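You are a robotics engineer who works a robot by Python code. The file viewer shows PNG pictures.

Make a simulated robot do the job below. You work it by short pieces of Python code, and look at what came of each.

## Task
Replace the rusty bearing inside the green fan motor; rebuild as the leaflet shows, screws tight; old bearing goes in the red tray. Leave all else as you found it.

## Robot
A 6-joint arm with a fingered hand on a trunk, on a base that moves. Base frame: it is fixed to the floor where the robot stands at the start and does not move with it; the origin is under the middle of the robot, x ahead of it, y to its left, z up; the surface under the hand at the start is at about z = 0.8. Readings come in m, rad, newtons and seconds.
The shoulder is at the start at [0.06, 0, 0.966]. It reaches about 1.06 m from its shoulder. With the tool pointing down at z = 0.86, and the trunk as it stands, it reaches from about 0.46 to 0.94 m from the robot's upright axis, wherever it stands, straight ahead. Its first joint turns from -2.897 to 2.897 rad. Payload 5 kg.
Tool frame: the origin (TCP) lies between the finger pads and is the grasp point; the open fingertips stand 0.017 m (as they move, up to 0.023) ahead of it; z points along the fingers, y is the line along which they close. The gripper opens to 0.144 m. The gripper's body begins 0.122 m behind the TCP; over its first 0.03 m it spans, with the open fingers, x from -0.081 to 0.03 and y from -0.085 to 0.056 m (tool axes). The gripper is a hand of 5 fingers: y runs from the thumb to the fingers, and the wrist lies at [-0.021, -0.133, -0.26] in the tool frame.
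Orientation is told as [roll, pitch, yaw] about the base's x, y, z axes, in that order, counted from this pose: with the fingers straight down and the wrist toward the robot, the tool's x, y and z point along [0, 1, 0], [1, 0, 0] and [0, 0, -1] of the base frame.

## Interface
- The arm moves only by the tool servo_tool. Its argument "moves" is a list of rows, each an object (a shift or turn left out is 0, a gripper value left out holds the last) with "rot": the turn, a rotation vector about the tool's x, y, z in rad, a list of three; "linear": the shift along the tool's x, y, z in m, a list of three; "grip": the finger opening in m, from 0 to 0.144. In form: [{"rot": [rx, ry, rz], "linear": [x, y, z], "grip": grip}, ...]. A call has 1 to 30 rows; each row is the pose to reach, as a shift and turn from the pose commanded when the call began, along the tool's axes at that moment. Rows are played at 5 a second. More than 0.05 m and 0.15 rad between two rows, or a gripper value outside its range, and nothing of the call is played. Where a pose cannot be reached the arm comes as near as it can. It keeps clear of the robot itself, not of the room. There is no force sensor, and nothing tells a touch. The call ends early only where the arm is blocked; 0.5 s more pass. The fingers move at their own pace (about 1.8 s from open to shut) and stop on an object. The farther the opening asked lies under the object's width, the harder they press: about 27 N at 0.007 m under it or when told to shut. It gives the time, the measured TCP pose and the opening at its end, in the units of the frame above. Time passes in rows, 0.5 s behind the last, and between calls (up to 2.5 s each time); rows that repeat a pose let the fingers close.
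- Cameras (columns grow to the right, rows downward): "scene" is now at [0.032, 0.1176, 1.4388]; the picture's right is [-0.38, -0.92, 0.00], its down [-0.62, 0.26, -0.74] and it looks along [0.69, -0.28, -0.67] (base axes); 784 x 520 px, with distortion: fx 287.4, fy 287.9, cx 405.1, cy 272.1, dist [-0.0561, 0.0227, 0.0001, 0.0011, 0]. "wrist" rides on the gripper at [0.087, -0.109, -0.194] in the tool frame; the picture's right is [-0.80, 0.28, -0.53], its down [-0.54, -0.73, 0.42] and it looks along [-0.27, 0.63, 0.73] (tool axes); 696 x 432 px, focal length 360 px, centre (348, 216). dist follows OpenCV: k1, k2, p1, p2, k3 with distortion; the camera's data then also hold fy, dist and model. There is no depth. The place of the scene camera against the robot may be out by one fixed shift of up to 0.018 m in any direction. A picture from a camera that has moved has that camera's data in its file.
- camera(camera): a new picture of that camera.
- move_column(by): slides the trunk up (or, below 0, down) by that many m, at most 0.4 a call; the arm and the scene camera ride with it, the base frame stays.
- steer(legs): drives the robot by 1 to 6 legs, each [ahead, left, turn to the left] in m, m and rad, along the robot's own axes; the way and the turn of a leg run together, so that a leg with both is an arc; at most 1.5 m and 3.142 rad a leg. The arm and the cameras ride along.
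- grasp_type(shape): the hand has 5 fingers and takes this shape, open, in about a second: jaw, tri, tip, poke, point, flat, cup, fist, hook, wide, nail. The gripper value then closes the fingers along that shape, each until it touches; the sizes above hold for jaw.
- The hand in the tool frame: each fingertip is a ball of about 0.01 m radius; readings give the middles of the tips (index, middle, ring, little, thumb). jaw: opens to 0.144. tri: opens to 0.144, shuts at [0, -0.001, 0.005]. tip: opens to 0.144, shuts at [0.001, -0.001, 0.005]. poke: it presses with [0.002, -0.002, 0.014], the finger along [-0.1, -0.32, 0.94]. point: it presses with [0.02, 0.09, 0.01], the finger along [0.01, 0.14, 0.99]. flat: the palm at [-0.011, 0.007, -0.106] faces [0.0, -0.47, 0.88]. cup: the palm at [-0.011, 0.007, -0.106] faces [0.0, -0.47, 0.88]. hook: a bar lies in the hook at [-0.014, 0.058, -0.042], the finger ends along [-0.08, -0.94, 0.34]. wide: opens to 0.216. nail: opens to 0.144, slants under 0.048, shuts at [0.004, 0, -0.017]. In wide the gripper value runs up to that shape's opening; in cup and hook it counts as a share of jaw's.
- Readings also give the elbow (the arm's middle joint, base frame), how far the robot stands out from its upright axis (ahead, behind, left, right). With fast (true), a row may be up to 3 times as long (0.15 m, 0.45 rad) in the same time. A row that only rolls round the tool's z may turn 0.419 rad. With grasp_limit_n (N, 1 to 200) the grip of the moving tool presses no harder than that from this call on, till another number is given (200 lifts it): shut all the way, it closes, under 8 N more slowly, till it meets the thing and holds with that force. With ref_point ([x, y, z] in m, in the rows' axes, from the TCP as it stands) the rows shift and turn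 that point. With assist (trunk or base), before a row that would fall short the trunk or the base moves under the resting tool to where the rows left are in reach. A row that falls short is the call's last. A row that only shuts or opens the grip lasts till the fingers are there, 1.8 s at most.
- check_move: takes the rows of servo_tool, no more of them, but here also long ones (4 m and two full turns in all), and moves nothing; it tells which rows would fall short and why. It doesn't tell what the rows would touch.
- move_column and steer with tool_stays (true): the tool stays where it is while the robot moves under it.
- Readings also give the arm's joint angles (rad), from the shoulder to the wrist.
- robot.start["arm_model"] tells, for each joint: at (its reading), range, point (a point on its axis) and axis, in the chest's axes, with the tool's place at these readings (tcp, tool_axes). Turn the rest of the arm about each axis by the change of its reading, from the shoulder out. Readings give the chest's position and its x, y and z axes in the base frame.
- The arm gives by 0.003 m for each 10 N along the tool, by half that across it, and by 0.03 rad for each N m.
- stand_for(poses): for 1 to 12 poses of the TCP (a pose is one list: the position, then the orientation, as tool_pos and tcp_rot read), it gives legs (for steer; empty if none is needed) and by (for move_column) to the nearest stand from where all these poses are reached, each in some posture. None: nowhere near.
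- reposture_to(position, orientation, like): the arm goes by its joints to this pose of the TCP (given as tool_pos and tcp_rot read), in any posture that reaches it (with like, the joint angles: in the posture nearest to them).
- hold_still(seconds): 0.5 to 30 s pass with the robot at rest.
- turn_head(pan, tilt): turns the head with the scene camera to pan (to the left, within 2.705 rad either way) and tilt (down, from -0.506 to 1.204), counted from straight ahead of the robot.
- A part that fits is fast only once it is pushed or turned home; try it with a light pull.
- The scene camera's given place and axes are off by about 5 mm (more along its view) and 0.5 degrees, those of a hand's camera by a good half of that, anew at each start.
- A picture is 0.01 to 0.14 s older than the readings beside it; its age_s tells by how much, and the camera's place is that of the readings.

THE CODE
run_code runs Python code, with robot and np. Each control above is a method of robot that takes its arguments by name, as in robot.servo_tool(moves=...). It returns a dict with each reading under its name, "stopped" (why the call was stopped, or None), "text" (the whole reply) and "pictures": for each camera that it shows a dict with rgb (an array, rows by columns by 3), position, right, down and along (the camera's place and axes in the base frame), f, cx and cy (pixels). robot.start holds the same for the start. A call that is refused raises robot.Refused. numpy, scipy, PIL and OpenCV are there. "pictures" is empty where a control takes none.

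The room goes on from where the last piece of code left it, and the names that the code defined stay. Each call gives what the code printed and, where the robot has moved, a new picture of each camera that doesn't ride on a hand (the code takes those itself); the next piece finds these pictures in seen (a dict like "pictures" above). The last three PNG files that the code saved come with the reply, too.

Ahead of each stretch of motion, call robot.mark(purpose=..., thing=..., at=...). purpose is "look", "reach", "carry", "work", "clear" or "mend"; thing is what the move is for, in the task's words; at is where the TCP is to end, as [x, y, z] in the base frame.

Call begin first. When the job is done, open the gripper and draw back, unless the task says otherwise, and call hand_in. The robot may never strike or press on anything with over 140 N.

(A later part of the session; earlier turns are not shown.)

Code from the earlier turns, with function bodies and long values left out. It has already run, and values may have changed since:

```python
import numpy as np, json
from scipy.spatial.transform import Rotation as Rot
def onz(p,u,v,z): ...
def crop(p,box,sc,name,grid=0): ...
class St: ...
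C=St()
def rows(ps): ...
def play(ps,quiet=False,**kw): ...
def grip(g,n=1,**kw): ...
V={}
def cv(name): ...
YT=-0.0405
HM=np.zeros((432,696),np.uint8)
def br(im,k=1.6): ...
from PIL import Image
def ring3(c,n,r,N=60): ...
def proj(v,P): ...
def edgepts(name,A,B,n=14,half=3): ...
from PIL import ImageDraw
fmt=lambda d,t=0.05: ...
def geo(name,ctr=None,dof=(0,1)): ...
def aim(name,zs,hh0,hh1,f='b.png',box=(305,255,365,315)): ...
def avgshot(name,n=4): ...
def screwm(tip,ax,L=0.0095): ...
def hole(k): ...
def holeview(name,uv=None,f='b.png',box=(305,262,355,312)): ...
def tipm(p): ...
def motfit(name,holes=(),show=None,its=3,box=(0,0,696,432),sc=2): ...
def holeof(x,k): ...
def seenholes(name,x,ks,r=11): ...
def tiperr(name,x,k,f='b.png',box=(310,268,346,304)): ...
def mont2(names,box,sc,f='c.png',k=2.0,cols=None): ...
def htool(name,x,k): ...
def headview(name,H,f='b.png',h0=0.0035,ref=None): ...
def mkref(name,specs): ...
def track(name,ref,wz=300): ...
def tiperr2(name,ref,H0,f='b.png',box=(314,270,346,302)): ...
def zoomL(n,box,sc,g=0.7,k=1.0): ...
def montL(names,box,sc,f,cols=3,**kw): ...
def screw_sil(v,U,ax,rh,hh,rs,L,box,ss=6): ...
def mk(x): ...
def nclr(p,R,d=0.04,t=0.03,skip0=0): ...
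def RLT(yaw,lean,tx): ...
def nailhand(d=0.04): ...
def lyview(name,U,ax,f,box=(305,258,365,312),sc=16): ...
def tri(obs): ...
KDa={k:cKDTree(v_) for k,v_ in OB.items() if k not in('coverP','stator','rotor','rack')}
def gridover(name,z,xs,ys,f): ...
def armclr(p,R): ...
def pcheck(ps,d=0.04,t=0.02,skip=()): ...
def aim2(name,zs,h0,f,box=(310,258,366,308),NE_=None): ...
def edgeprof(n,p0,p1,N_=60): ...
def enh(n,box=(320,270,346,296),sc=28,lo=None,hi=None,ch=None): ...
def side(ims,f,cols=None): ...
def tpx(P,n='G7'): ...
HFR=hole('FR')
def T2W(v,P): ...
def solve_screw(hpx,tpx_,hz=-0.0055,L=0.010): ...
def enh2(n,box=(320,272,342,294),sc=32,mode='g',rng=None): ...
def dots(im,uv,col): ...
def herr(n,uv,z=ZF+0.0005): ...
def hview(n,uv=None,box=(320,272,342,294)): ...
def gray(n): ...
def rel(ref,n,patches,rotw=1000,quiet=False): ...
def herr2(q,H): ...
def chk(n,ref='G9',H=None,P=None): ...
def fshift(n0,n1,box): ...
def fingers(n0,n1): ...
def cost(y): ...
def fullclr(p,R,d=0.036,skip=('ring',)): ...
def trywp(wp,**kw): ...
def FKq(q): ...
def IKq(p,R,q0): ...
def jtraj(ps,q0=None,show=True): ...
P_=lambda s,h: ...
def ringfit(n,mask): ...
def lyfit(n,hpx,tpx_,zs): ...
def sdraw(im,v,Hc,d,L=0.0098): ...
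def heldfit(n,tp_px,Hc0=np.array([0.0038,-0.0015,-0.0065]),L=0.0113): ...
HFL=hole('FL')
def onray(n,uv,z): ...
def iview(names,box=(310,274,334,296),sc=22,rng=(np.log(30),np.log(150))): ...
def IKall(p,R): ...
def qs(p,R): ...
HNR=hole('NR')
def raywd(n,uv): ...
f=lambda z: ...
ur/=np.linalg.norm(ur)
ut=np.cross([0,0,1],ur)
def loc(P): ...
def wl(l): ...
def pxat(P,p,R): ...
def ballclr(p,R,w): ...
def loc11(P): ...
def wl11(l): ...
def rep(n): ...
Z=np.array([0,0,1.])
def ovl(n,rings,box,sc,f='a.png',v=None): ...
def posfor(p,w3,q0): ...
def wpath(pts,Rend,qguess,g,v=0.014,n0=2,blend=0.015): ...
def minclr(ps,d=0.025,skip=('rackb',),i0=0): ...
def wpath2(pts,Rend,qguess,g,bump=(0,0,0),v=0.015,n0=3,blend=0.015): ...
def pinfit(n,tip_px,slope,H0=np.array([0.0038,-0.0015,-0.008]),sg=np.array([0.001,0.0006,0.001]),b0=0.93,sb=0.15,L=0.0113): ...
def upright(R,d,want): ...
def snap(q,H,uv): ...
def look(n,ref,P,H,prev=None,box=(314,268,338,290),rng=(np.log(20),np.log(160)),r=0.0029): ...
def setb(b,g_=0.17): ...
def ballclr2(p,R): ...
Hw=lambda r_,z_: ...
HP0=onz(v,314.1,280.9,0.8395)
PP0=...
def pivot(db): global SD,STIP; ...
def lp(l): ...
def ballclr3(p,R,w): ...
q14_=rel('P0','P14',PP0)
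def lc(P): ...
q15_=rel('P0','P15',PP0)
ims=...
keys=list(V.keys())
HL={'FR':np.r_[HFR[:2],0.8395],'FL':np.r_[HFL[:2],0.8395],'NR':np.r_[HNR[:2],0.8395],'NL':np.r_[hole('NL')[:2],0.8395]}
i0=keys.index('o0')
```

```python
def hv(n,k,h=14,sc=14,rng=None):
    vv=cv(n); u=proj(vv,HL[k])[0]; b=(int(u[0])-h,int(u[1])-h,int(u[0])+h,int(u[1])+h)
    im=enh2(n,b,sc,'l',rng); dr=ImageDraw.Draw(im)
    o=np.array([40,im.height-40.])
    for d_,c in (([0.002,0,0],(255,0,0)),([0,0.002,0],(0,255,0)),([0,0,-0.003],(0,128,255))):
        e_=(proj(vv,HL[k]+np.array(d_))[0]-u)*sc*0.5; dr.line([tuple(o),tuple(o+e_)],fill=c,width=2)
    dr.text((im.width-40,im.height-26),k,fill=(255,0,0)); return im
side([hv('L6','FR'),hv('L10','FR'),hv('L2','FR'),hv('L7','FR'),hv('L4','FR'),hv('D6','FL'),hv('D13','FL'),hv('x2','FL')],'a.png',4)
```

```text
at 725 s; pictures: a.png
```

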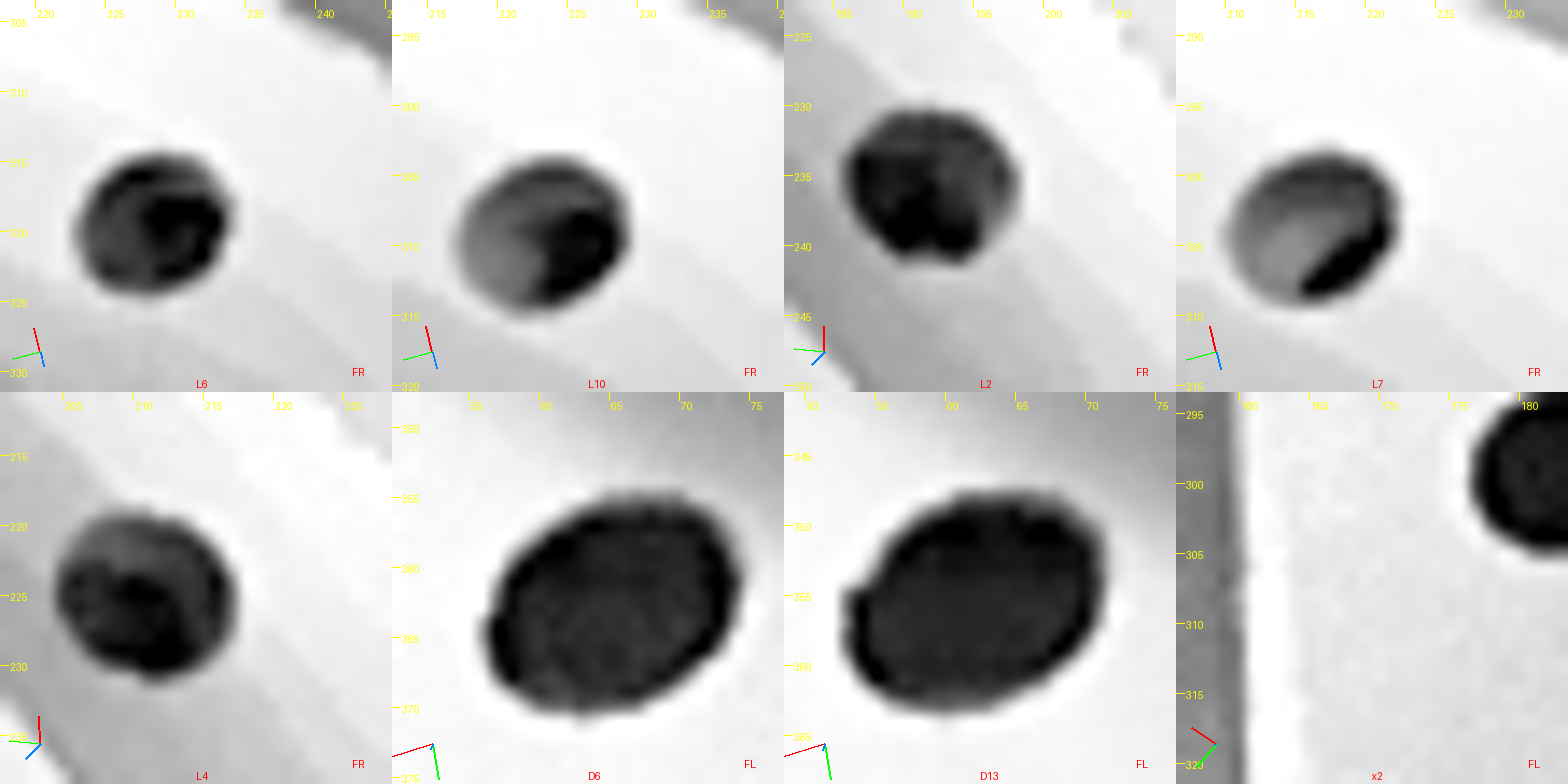

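```python
def hv2(n,k,du,h=10,sc=19,hi=None):
    vv=cv(n); u=proj(vv,HL[k])[0]+du; b=(int(u[0])-h,int(u[1])-h,int(u[0])+h,int(u[1])+h)
    a=V[n]['rgb'][b[1]:b[3],b[0]:b[2]].astype(float); c=a[h-3:h+3,h-3:h+3]; 
    im=enh2(n,b,sc,'c',(np.log(5+max(c.min()-1,0)),np.log(5+np.percentile(c,95)*1.5+3))); print(n,c.mean((0,1)).round(1),a[0,0])
    return im
side([hv2('L6','FR',(-4,2)),hv2('L10','FR',(-3,3)),hv2('L2','FR',(-5,-2)),hv2('L7','FR',(-4,3)),hv2('L4','FR',(-4,0)),hv2('D6','FL',(0,1)),hv2('D13','FL',(-1,0)),hv2('D9','FL',(0,0))],'a.png',4)
```

```text
L6 [11.5 19.9 12.2] [52. 68. 52.]
L10 [14.  22.9 14.6] [54. 71. 54.]
L2 [15.9 25.6 17. ] [39. 52. 38.]
L7 [17.9 28.  18.5] [56. 74. 56.]
L4 [15.8 26.1 17.2] [41. 55. 41.]
D6 [27.3 31.6 35.6] [ 80. 105.  80.]
D13 [23.3 27.5 30.7] [72. 95. 72.]
D9 [24.4 28.8 31.4] [68. 90. 68.]
at 725 s; pictures: a.png
```

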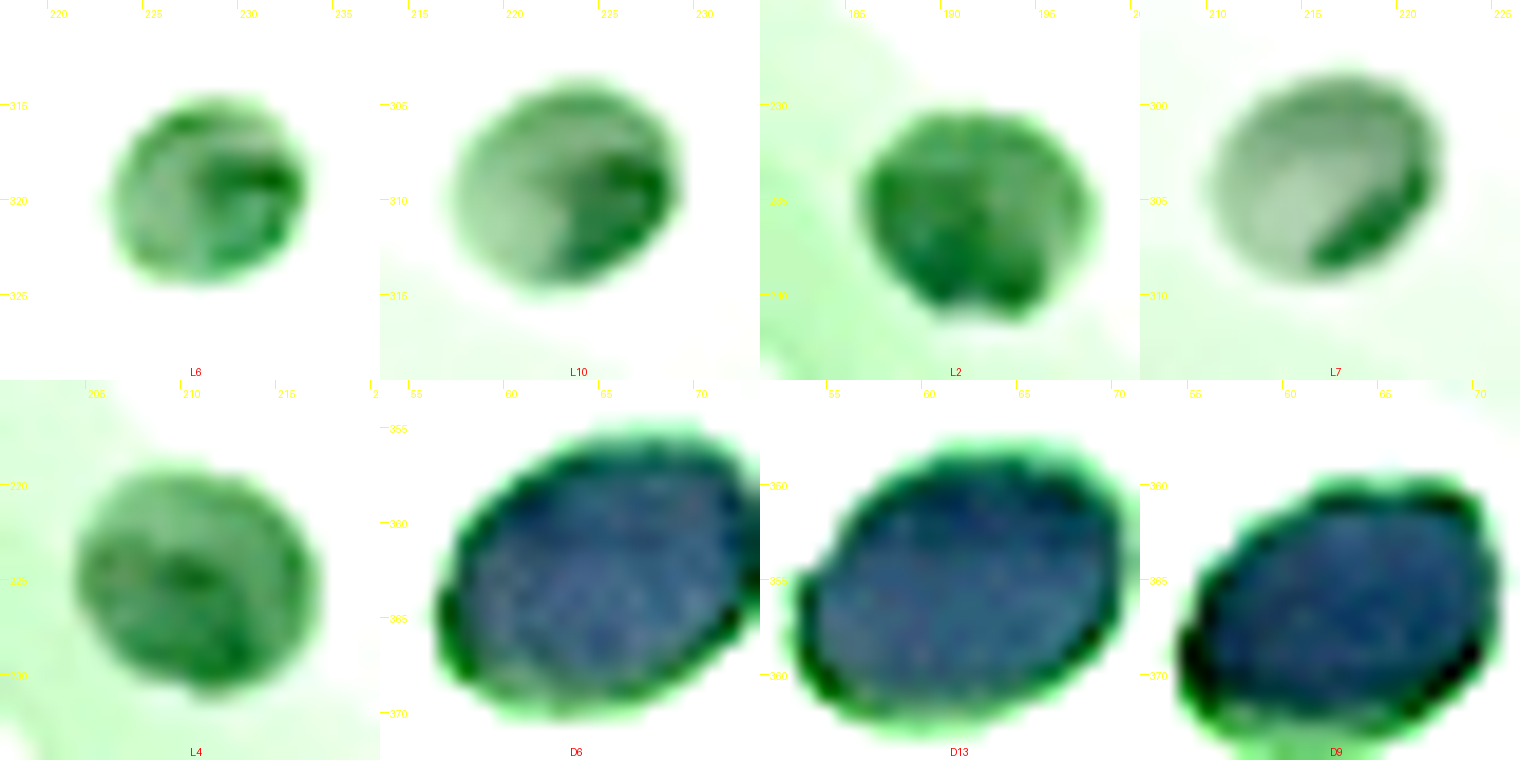

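```python
SW=np.array([0.6985,-0.4965,0.905]); o=[]
for n in keys:
    try: vv=cv(n)
    except Exception: continue
    c=vv['position']-SW; dist=np.linalg.norm(c)
    if -c@vv['along']<0.05 or V[n]['rgb'].shape[1]!=696: continue
    u=proj(vv,SW)[0]
    if 15<u[0]<680 and 10<u[1]<420 and not HM[int(u[1]),int(u[0])]: o.append((round(dist,2),n,round(np.degrees(np.arccos(c[2]/dist))),round(np.degrees(np.arctan2(c[1],c[0]))),u.round().astype(int).tolist()))
print(sorted(o)[:60])
Image.fromarray(V['J0']['rgb']).resize((1392,864),Image.BICUBIC).save('a.png')
```

```text
[(0.13, 'D1', 36, 2, [250, 184]), (0.13, 'D2', 36, 3, [245, 184]), (0.13, 'l2', 35, 4, [240, 184]), (0.14, 'D0', 32, 4, [226, 199]), (0.14, 'l0', 31, 5, [217, 205]), (0.14, 'l1', 34, 4, [231, 192]), (0.15, 'D3', 31, 4, [221, 206]), (0.15, 'D3b', 31, 4, [221, 206]), (0.15, 'l3', 29, 4, [212, 218]), (0.21, 'E1', 61, 63, [321, 29]), (0.21, 'E2', 61, 63, [320, 29]), (0.22, 'E0', 57, 62, [309, 50]), (0.22, 'E3', 56, 62, [304, 57]), (0.34, 'J1', 69, 71, [256, 22]), (0.34, 'J2', 69, 71, [253, 21]), (0.35, 'J0', 67, 72, [252, 39]), (0.35, 'J3', 66, 71, [258, 45]), (0.35, 'd1', 23, 141, [266, 327]), (0.36, 'r1', 23, 138, [263, 332]), (0.38, 'd4', 22, 140, [257, 332]), (0.38, 'r4', 22, 140, [252, 333]), (0.4, 'A0', 58, 56, [381, 109]), (0.4, 'd0', 21, 142, [250, 334]), (0.4, 'q6', 58, 56, [382, 108]), (0.4, 'q7', 58, 57, [381, 107]), (0.42, 'A1', 55, 56, [367, 121]), (0.42, 'A2', 55, 56, [367, 121]), (0.42, 'q5', 54, 56, [364, 126]), (0.44, 'q8', 50, 56, [347, 145]), (0.53, 'x2', 74, 68, [620, 45]), (0.54, 'A4', 64, 64, [393, 59]), (0.54, 'A5', 64, 63, [393, 61]), (0.54, 'A6', 63, 63, [391, 63]), (0.54, 'A7', 64, 63, [392, 61]), (0.54, 'x1', 76, 69, [592, 60]), (0.55, 'x0', 76, 70, [592, 56]), (0.55, 'x3', 76, 70, [587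, 58]), (0.56, 'C5', 70, 71, [419, 15]), (0.56, 'C8', 71, 71, [422, 12]), (0.56, 'o6', 70, 69, [422, 12]), (0.56, 'u3', 79, 71, [559, 76]), (0.56, 'u4', 77, 71, [555, 78]), (0.56, 'w0', 79, 71, [558, 76]), (0.56, 'w1', 78, 71, [560, 77]), (0.56, 'w2', 78, 71, [559, 76]), (0.56, 'w3', 78, 71, [558, 77]), (0.56, 'w4', 78, 71, [554, 79]), (0.56, 'w5', 77, 70, [554, 81]), (0.56, 'w6', 78, 71, [560, 76]), (0.56, 'w7', 78, 70, [560, 78]), (0.56, 'w8', 77, 71, [555, 81]), (0.56, 'w9', 79, 71, [548, 84]), (0.56, 'z12', 70, 64, [418, 19]), (0.57, 'A9', 67, 64, [395, 47]), (0.57, 'B0', 68, 64, [404, 36]), (0.57, 'B1', 68, 64, [405, 37]), (0.57, 'C4', 68, 71, [412, 32]), (0.57, 'q1', 68, 65, [407, 29]), (0.57, 'q2', 68, 65, [407, 28]), (0.57, 'u0', 79, 71, [558, 75])]
at 725 s; pictures: a.png
```

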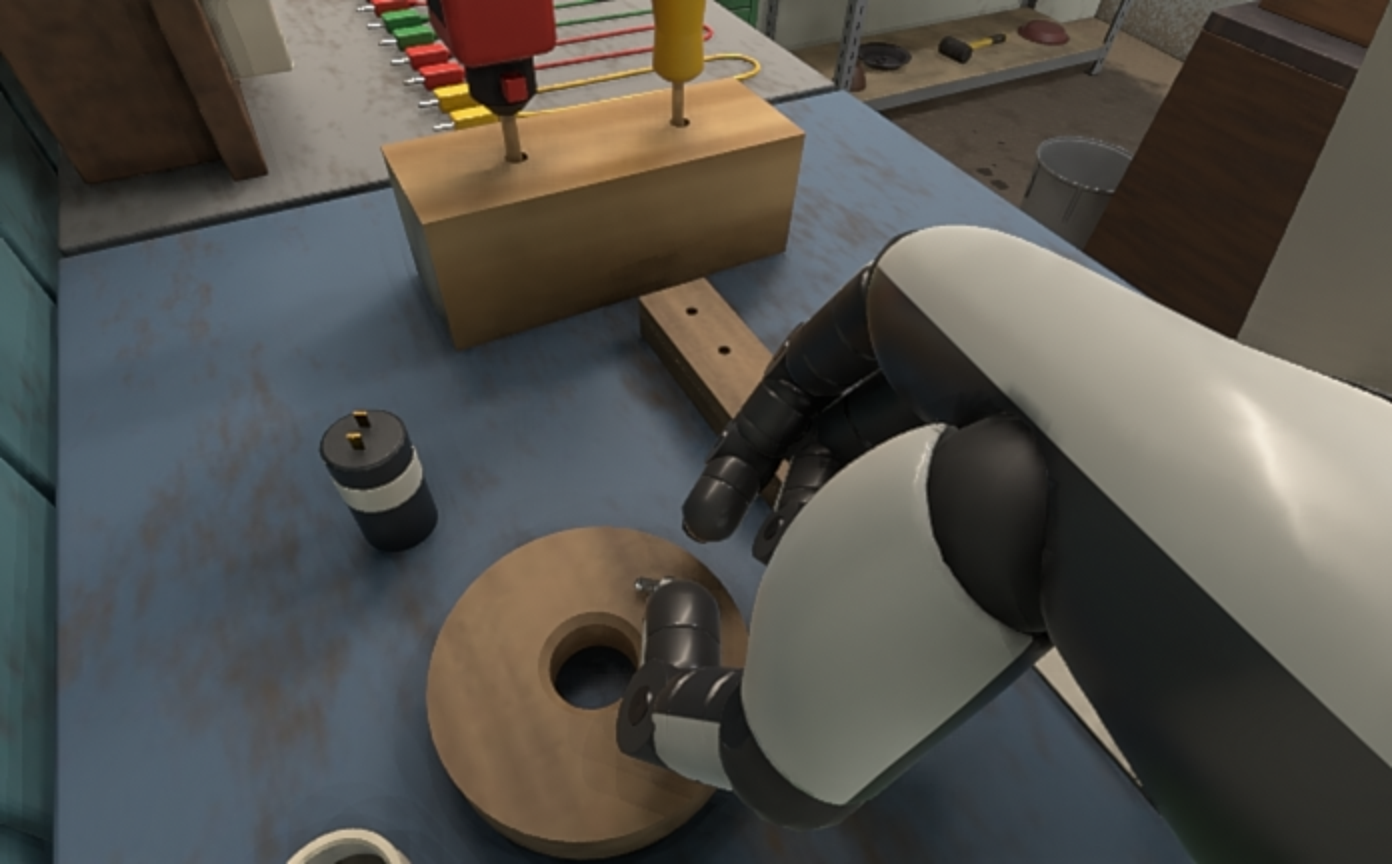

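```python
side([br(crop(V['E3'],(240,0,380,130),5,'c.png',20),1.3),br(crop(V['D3'],(120,100,320,286),3.5,'c.png',20) if False else crop(V['D3'],(110,90,340,300),3,'c.png',20),1.5),br(crop(V['M0'],(370,370,500,432),5,'c.png',20),1.3),br(crop(V['A0'],(340,30,430,150),5,'c.png',20),1.3)],'a.png',2)
```

```text
at 725 s; pictures: c.png, a.png
```

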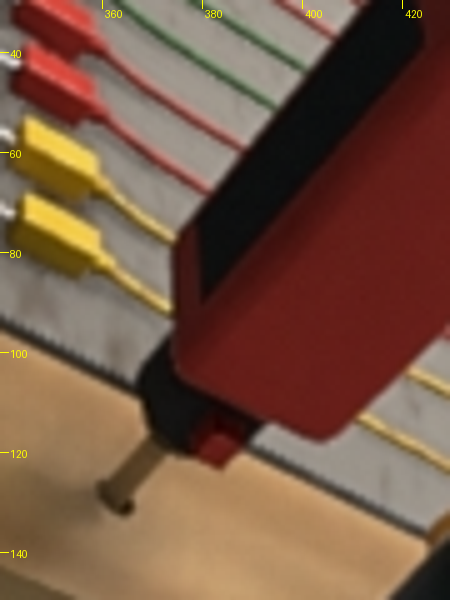

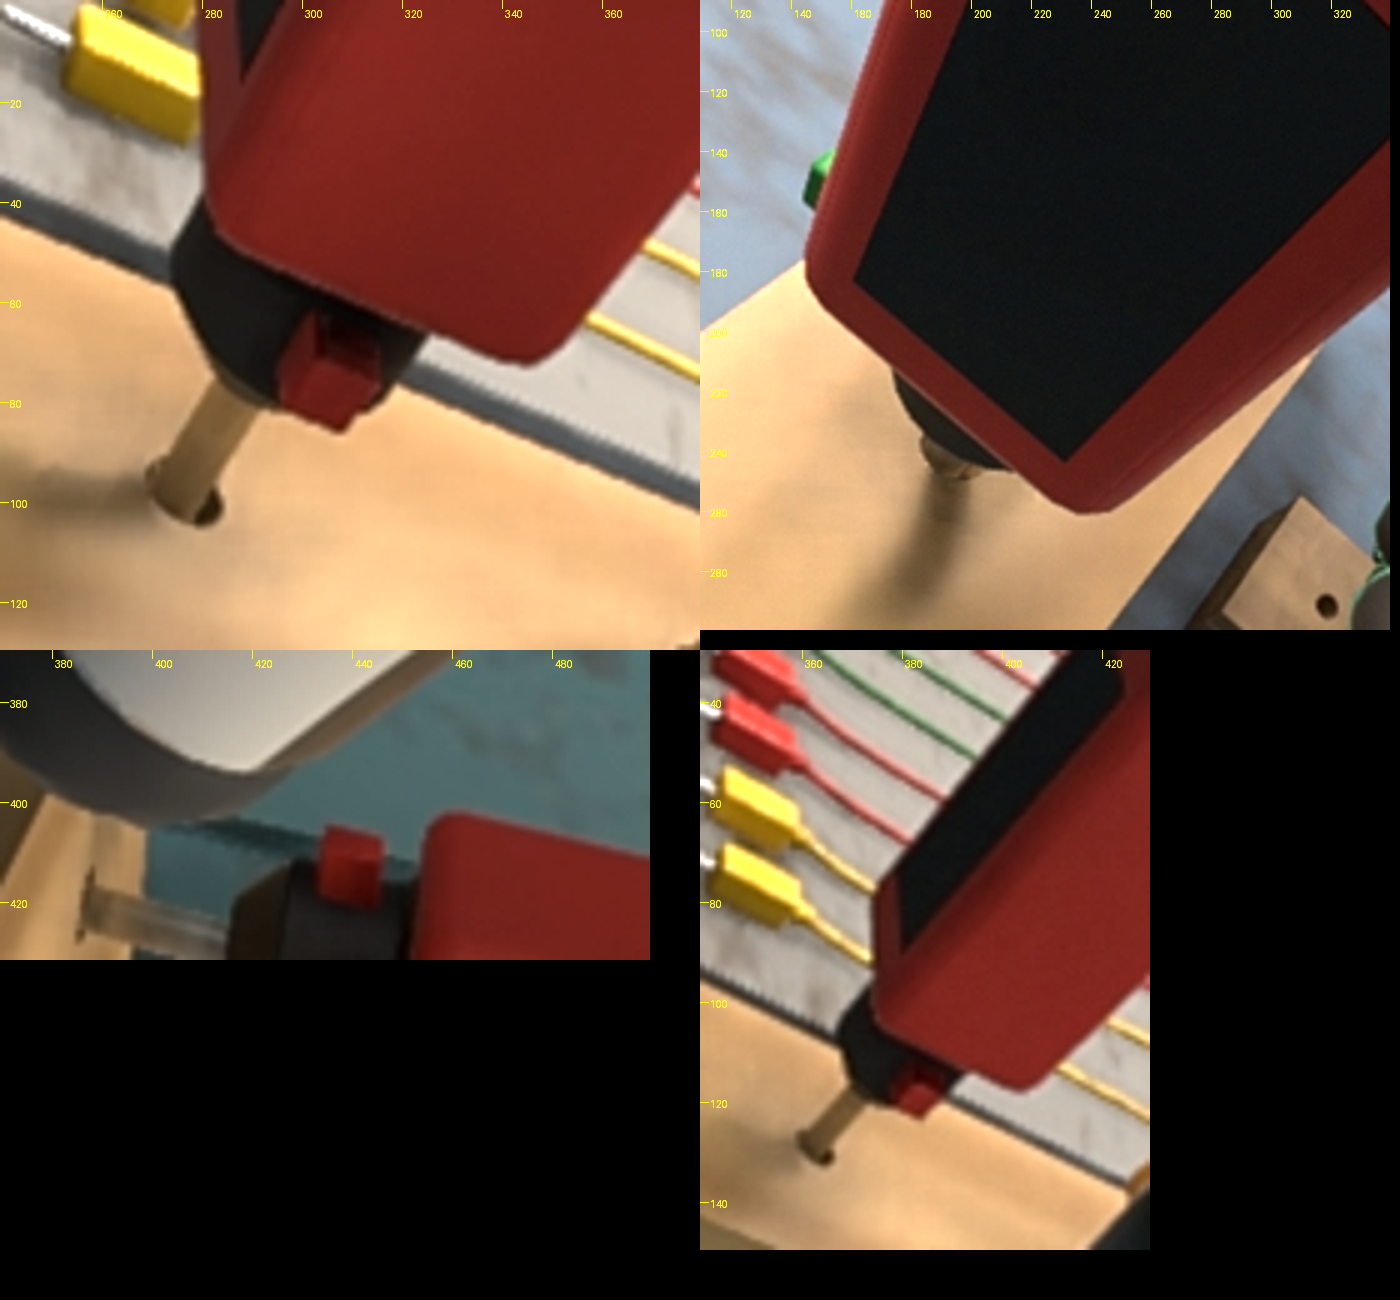

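```python
side([br(crop(V[n],b,9,'c.png',10),1.6) for n,b in (('D3',(130,125,180,175)),('D1',(150,90,200,140)),('l3',(120,135,170,185)),('l2',(140,90,190,140)))],'a.png',4)
vE,vM,vJ=cv('E3'),cv('M0'),cv('J0')
for n in ('D3','D1','l3','l2'):
    vv=cv(n); print(n,vv['position'].round(3),[proj(vv,np.array([0.6987+dx,-0.4967-dy,0.905]))[0].round(1).tolist() for dx,dy in ((0,0.02),(0,0.026),(0,0.032))])
```

```text
D3 [ 0.774 -0.491  1.031] [[177.0, 171.0], [163.4, 160.0], [149.5, 148.6]]
D1 [ 0.775 -0.494  1.009] [[201.7, 143.0], [186.7, 130.2], [171.4, 117.1]]
l3 [ 0.772 -0.492  1.039] [[168.6, 184.3], [155.3, 173.7], [141.8, 163.0]]
l2 [ 0.773 -0.492  1.01 ] [[191.0, 143.9], [175.8, 131.1], [160.2, 118.0]]
at 725 s; pictures: c.png, a.png
```

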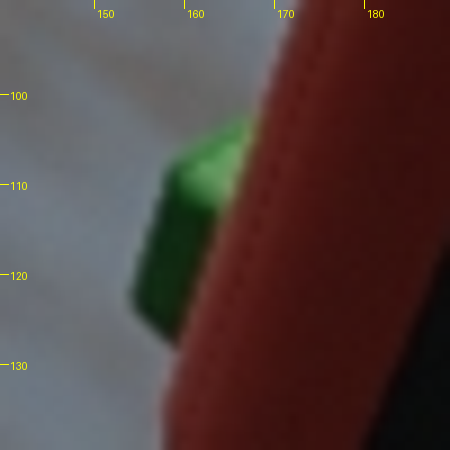

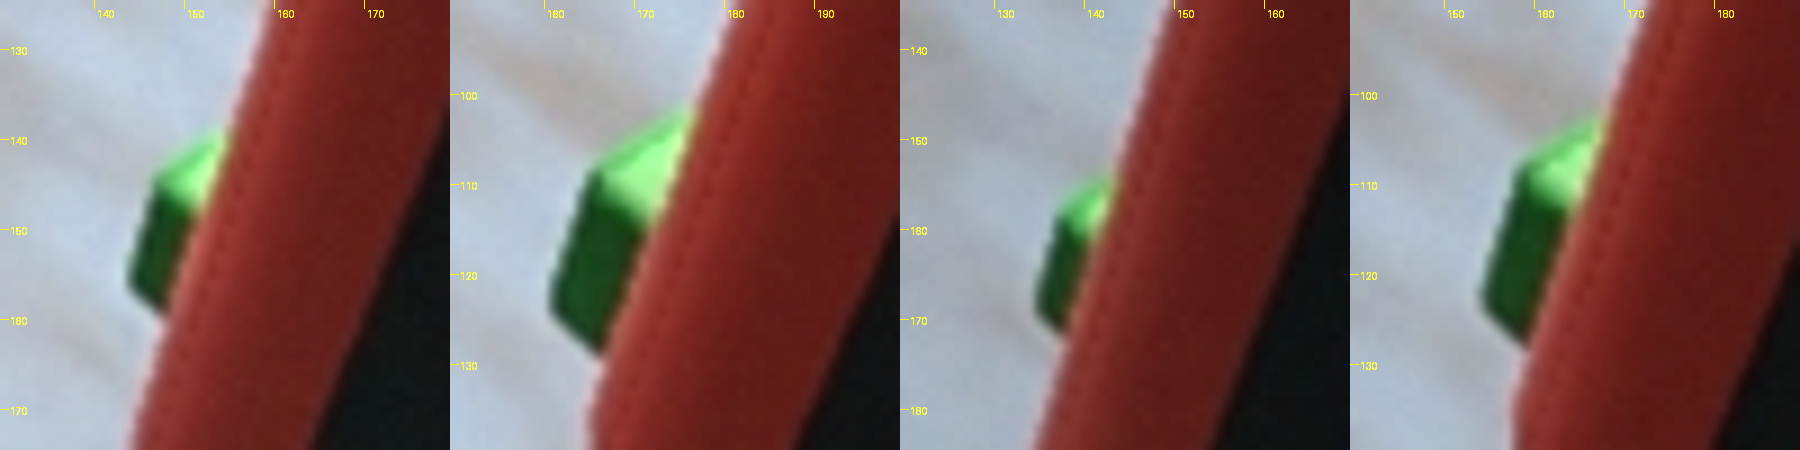

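```python
print('green top corner',tri([('D3',146.8,144.7),('D1',165.5,108.5),('l3',137,157.8),('l2',158,107.5)]).round(4))
print('green low corner',tri([('D3',143.6,156),('D1',160.6,124),('l3',134.5,168.5),('l2',154,122.5)]).round(4))
for z in (0.905,0.909,0.913): print(z,onz(cv('D3'),146.8,144.7,z).round(4),onz(cv('D1'),165.5,108.5,z).round(4))
for z in (0.897,0.901,0.905): print(z,onz(cv('D3'),143.6,156,z).round(4),onz(cv('D1'),160.6,124,z).round(4))
side([br(crop(V['E3'],(265,30,355,110),9,'c.png',10),1.5),br(crop(V['M0'],(380,392,480,432),9,'c.png',10),1.5),br(crop(V['J0'],(225,10,285,85),9,'c.png',10),1.5),br(crop(V['d1'],(230,280,310,360),9,'c.png',10),1.5)],'a.png',2)
```

```text
green top corner [ 0.703  -0.5284  0.9134]
green low corner [ 0.7023 -0.5286  0.9048]
0.905 [ 0.6981 -0.5303  0.905 ] [ 0.6976 -0.5319  0.905 ]
0.909 [ 0.7005 -0.5291  0.909 ] [ 0.7006 -0.5304  0.909 ]
0.913 [ 0.7029 -0.5278  0.913 ] [ 0.7036 -0.5289  0.913 ]
0.897 [ 0.698  -0.5302  0.897 ] [ 0.6979 -0.5315  0.897 ]
0.901 [ 0.7003 -0.529   0.901 ] [ 0.7007 -0.5301  0.901 ]
0.905 [ 0.7025 -0.5278  0.905 ] [ 0.7034 -0.5288  0.905 ]
at 725 s; pictures: c.png, a.png
```

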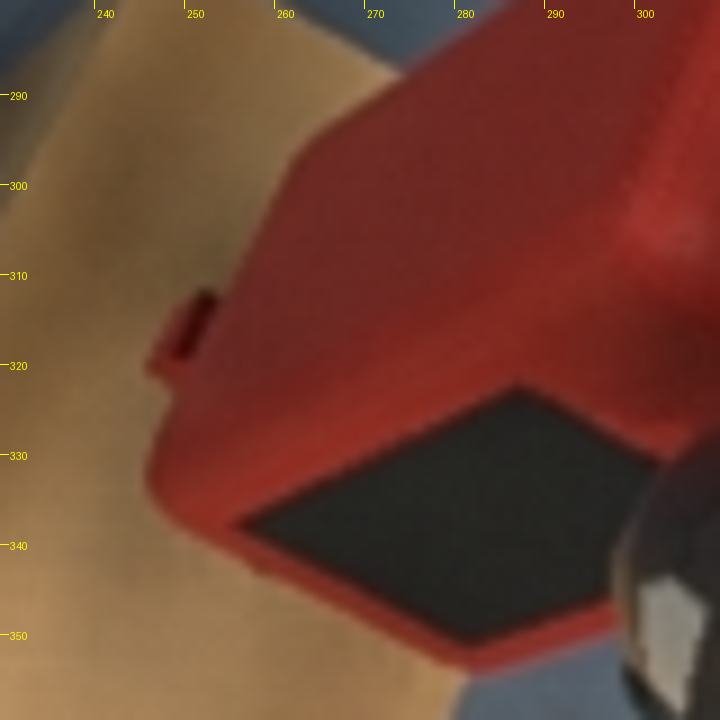

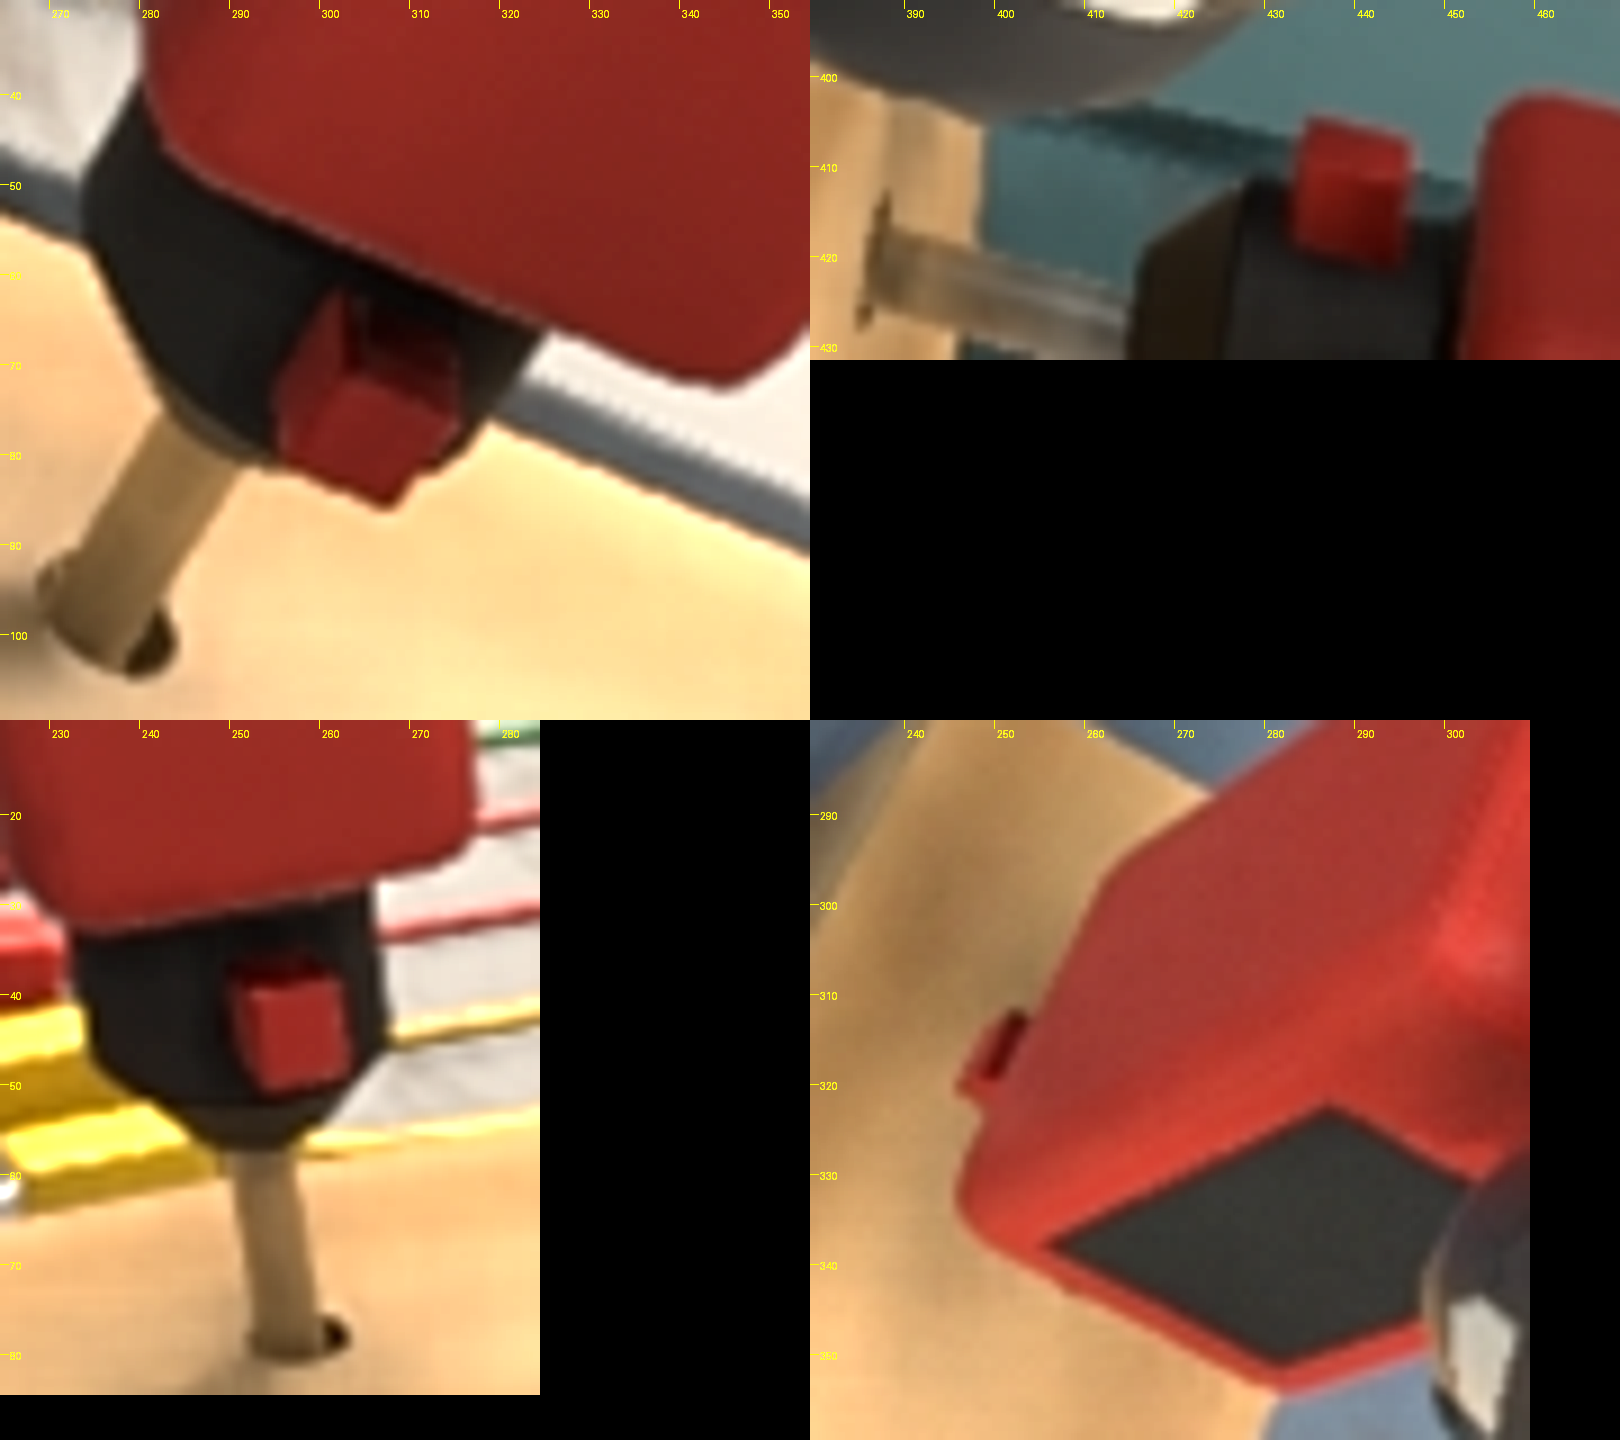

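```python
A_=tri([('E3',304.3,72),('J0',252.5,39.3),('M0',446.2,406.8)]); B_=tri([('E3',315.5,76),('J0',261.8,38),('M0',445.6,411.3)]); C_=tri([('E3',307.5,86.2),('J0',263.4,49.3),('M0',433.5,408.8)])
print('red corners',A_.round(4),B_.round(4),C_.round(4))
print('shaft at block',tri([('E3',276,98),('J0',256.3,78),('M0',386.5,420)]).round(4),'shaft top',tri([('E3',288,76),('J0',253.7,55),('M0',414.5,426.5)]).round(4))
print('body low corner near',tri([('E3',345,72.5),('J0',276,25)]).round(4))
for k in ('red','block','yel'): D=KDa[k].data; print(k,D.min(0),D.max(0))
vJ=cv('J0'); print([onz(vJ,*u,0.869).round(3).tolist() for u in ((191,74),(212,111),(402,66),(368,39))])
import PIL; s=seen['scene']; crop(s,(440,200,560,330),8,'a.png',20)
```

```text
red corners [ 0.704  -0.4778  0.9121] [ 0.697  -0.4772  0.9123] [ 0.6969 -0.4776  0.9035]
shaft at block [ 0.699  -0.4975  0.8691] shaft top [ 0.6996 -0.4967  0.8903]
body low corner near [ 0.6837 -0.4777  0.9206]
red [ 0.679 -0.517  0.905] [ 0.719 -0.479  1.025]
block [ 0.561 -0.534  0.81 ] [ 0.753  -0.4568  0.869 ]
yel [ 0.6006 -0.5108  0.885 ] [ 0.63   -0.4812  0.985 ]
[[0.749, -0.532, 0.869], [0.751, -0.466, 0.869], [0.561, -0.459, 0.869], [0.558, -0.525, 0.869]]
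at 725 s; pictures: a.png
```

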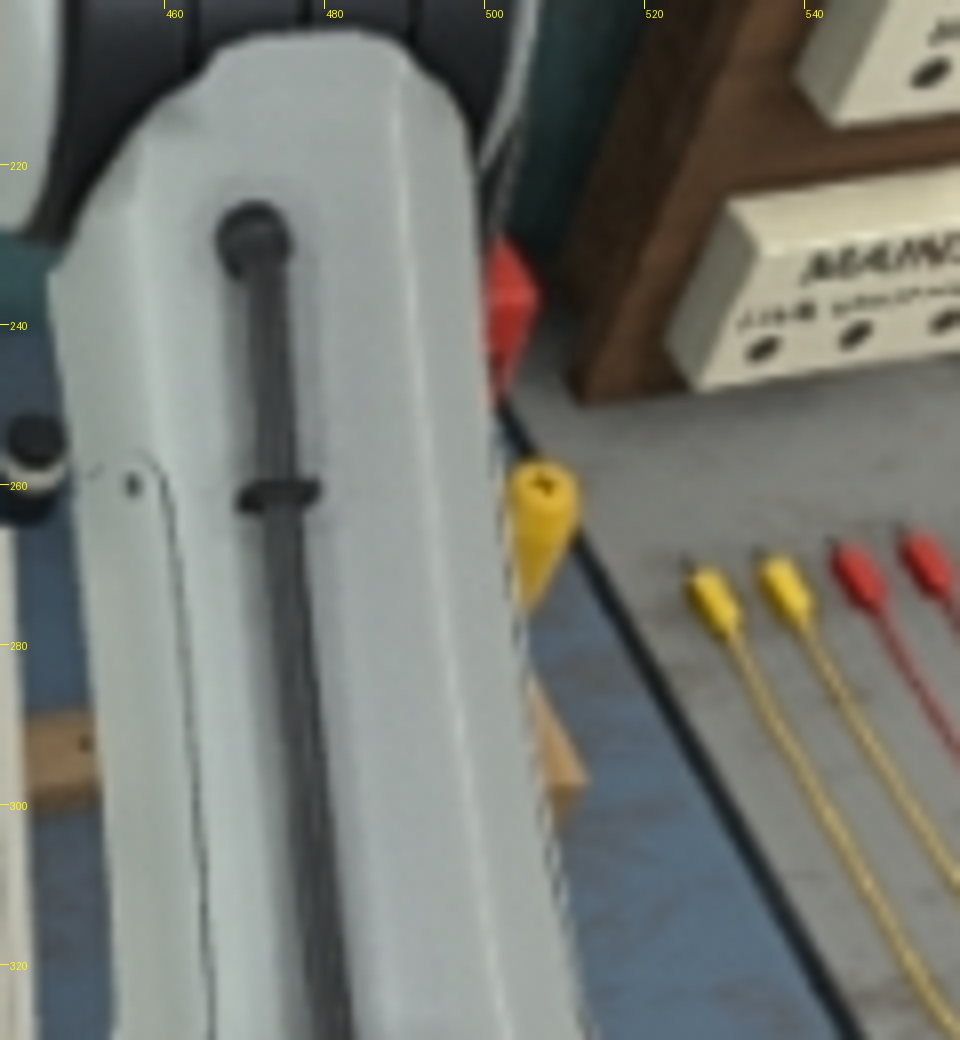

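```python
s=seen['scene']; print([onz(s,*u,0.80).round(3).tolist() for u in ((512,250),(527,248),(529,272))], onz(vJ,132,88,0.80).round(3))
G_=np.array([0.699,-0.5285,0.908])
for y_,l_,t_ in ((YT,-0.3,0),(YT,-0.4,0),(YT,-0.35,-0.1)):
    R=RLT(y_,l_,t_); B0=np.array([0.0042,-0.0022,-0.0182]); 
    for dy in (-0.0095,0.003):
        p=G_+[0,dy,0]-R@B0; print((y_,l_,t_),dy,nclr(p,R,0.017,0.03),{a:round(b,3) for a,b in armclr(p,R).items() if b<0.03},IKq(p,R,[0.7,0.5,0,1.9,1.2,0.6,-1.9]).round(2))
Rsw=RLT(YT,-0.35,0); psw=G_+[0,-0.0095,0]-Rsw@B0
phov=psw+np.array([0,-0.008,0.0])
out=[]
for bump in ((0,0,0),(0,0.15,0),(-0.3,0.1,0.3),(0.3,0.1,-0.3)):
    ps=wpath2([C.p+[0.001,-0.001,0.04],[0.85,-0.24,0.96],[0.77,-0.44,1.07],[0.70,-0.575,1.05],phov+[0,-0.012,0.05],phov],Rsw,[0.7,0.5,0,1.9,1.2,0.6,-1.9],0.0,bump,v=0.03,n0=2,blend=0.03)
    m=minclr(ps,d=0.03,i0=1); print(bump,m,len(ps)); out.append((m[0],ps))
```

```text
[[0.792, -0.665, 0.8], [0.787, -0.729, 0.8], [0.675, -0.675, 0.8]] [ 0.8   -0.666  0.8  ]
(-0.0405, -0.3, 0) -0.0095 {'red': (0.011, 0), 'block': (0.027, 0), 'table': (0.104, 5)} {} [ 0.84  0.74  0.    1.66  0.83  0.88 -1.75]
(-0.0405, -0.3, 0) 0.003 {'red': (-0.001, 0), 'yel': (0.02, 7), 'block': (0.028, 0), 'table': (0.104, 5)} {} [ 0.83  0.72  0.    1.7   0.86  0.86 -1.76]
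(-0.0405, -0.4, 0) -0.0095 {'red': (0.011, 0), 'block': (0.027, 0), 'table': (0.104, 5)} {} [ 0.87  0.79  0.    1.59  0.78  1.   -1.73]
(-0.0405, -0.4, 0) 0.003 {'red': (-0.001, 0), 'yel': (0.024, 7), 'block': (0.028, 0), 'table': (0.104, 5)} {} [ 0.86  0.77  0.    1.63  0.81  0.98 -1.74]
(-0.0405, -0.35, -0.1) -0.0095 {'red': (0.011, 1), 'yel': (0.028, 7), 'block': (0.028, 1), 'table': (0.102, 5)} {} [ 0.88  0.75  0.    1.7   0.99  0.93 -1.91]
(-0.0405, -0.35, -0.1) 0.003 {'red': (-0.001, 1), 'yel': (0.017, 7), 'block': (0.028, 1), 'table': (0.102, 5)} {} [ 0.87  0.73  0.    1.74  1.02  0.91 -1.93]
(0, 0, 0) (0.012, 'wall', [0.879, -0.18, 0.876]) 25
(0, 0.15, 0) (0.012, 'wall', [0.879, -0.18, 0.876]) 25
(-0.3, 0.1, 0.3) (0.012, 'wall', [0.879, -0.18, 0.876]) 25
(0.3, 0.1, -0.3) (0.012, 'wall', [0.879, -0.18, 0.876]) 25
at 725 s; pictures: none, as the robot has not moved
```

```python
ps=wpath2([C.p+[0.0,0.0,0.045],[0.845,-0.24,0.96],[0.77,-0.44,1.07],[0.70,-0.575,1.05],phov+[0,-0.012,0.05],phov],Rsw,[0.7,0.5,0,1.9,1.2,0.6,-1.9],0.0,(0,0,0),v=0.03,n0=2,blend=0.03)
ps=[(C.p+[0,0,0.006],C.R,0.028)]+[(p_,R_,0.028 if i<2 else 0.0) for i,(p_,R_,g_) in enumerate(ps)]
jt=jtraj(ps)
for (p_,R_,g_),q_ in zip(ps,jt[1:]): print(p_.round(3),g_,q_[4:].round(3),{k:x for k,x in nclr(p_,R_,0.03,0.03).items() if k!='table'},{a:round(b,3) for a,b in armclr(p_,R_).items() if b<0.03})
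print(robot.check_move(moves=rows(ps))['text'])
Rs=[C.R]+[x[1] for x in ps]; print(max(Rot.from_matrix(a.T@b).magnitude() for a,b in zip(Rs,Rs[1:])))
```

```text
end [ 0.87  0.78  0.    1.6   0.79  0.95 -1.73] min|q5| 0.01 max step [0.08 0.08 0.   0.09 0.14 0.09 0.18] q4 range -1.8 0.79 q6 range -1.73 1.51
[ 0.88  -0.173  0.84 ] 0.028 [-1.735 -0.644  1.415] {'wall': (0.01, 25), 'dome': (0.003, 1)} {}
[ 0.88  -0.173  0.849] 0.028 [-1.753 -0.649  1.438] {'wall': (0.009, 25), 'dome': (0.01, 1)} {}
[ 0.878 -0.177  0.877] 0.028 [-1.804 -0.671  1.505] {'wall': (0.013, 25)} {}
[ 0.871 -0.191  0.901] 0.0 [-1.74  -0.631  1.426] {'wall': (0.024, 25)} {}
[ 0.862 -0.209  0.922] 0.0 [-1.663 -0.583  1.33 ] {} {}
[ 0.852 -0.227  0.944] 0.0 [-1.574 -0.527  1.219] {} {}
[ 0.843 -0.247  0.962] 0.0 [-1.474 -0.464  1.094] {} {}
[ 0.833 -0.271  0.977] 0.0 [-1.365 -0.396  0.957] {} {}
[ 0.824 -0.296  0.991] 0.0 [-1.247 -0.322  0.81 ] {} {}
[ 0.815 -0.321  1.004] 0.0 [-1.122 -0.244  0.654] {} {}
[ 0.805 -0.345  1.018] 0.0 [-0.991 -0.162  0.491] {} {}
[ 0.796 -0.37   1.032] 0.0 [-0.856 -0.078  0.322] {} {}
[ 0.787 -0.395  1.045] 0.0 [-0.718  0.009  0.15 ] {} {}
[ 0.778 -0.42   1.059] 0.0 [-0.577  0.097 -0.025] {} {}
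[ 0.767 -0.445  1.066] 0.0 [-0.436  0.185 -0.201] {} {}
[ 0.754 -0.471  1.065] 0.0 [-0.296  0.273 -0.376] {} {}
[ 0.741 -0.497  1.062] 0.0 [-0.158  0.359 -0.549] {} {}
[ 0.727 -0.523  1.058] 0.0 [-0.022  0.444 -0.717] {} {}
[ 0.713 -0.549  1.054] 0.0 [ 0.108  0.526 -0.881] {} {}
[ 0.703 -0.567  1.044] 0.0 [ 0.233  0.604 -1.036] {} {}
[ 0.7  -0.57  1.02] 0.0 [ 0.351  0.677 -1.184] {} {}
[ 0.701 -0.565  0.991] 0.0 [ 0.461  0.746 -1.32 ] {} {}
[ 0.701 -0.56   0.962] 0.0 [ 0.561  0.809 -1.445] {} {}
[ 0.701 -0.554  0.933] 0.0 [ 0.65   0.864 -1.556] {'red': (0.027, 1)} {}
[ 0.701 -0.547  0.904] 0.0 [ 0.727  0.912 -1.652] {'red': (0.022, 0)} {}
[ 0.701 -0.544  0.889] 0.0 [ 0.79   0.952 -1.732] {'red': (0.019, 0), 'block': (0.029, 0)} {}
every row is in reach
fingertips at the last pose, as now bent (base frame): [[0.726, -0.548, 0.907], [0.694, -0.578, 0.95], [0.689, -0.604, 0.952], [0.688, -0.623, 0.956], [0.677, -0.546, 0.909]]
0.09740501591060574
at 725 s; pictures: scene
```

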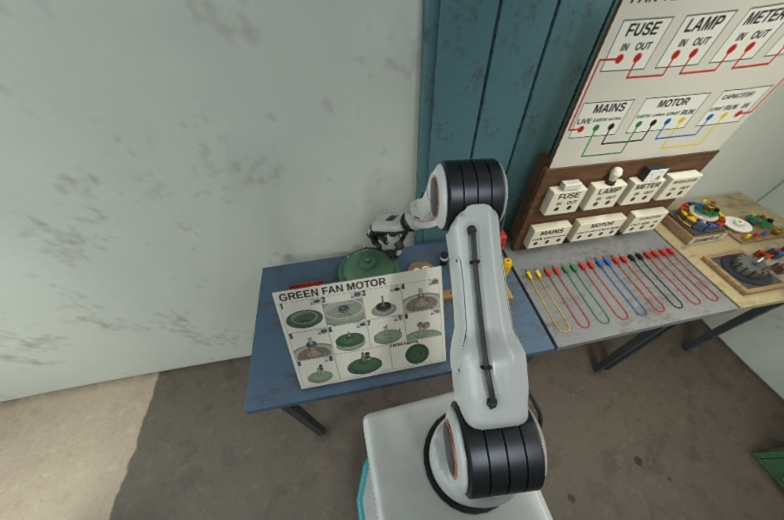

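```python
R_,qq=posfor(ps[12][0],np.array([-0.70,0.03,0.13]),jt[13]); ps[12]=(ps[12][0],R_,0.0)
robot.mark(purpose='reach',thing="red screwdriver's direction switch",at=psw.tolist())
r=play(ps,grasp_limit_n=10); print(r['joint angles'],r['fingertips'])
avgshot('Q0',6); v=cv('Q0')
Image.fromarray(V['Q0']['rgb']).resize((1392,864),Image.BICUBIC).save('b.png')
cor=np.array([[0.699+dx,-0.5285,0.908+dz] for dx in(-.004,.004) for dz in (-.0044,.0044)])
im=enh2('Q0',(290,235,370,315),12,'c',(np.log(10),np.log(200))); dots(im,proj(v,cor),(255,255,0)); im.save('a.png')
```

```text
t 730.3 pos [ 0.7022 -0.5446  0.8906] rot [0.353, 0.001, -0.039] w 0.0 err mm [ 0.9 -0.8  1.1] mrad [3.  0.9 1.5] 
[0.864, 0.78, 0.0, 1.597, 0.782, 0.956, -1.723] [[0.0049, 0.0057, -0.0171], [-0.0128, -0.0033, -0.0828], [-0.0359, -0.0055, -0.0929], [-0.0535, -0.0079, -0.1005], [0.003, -0.01, -0.0182]]
at 730 s; pictures: scene, b.png, a.png
```

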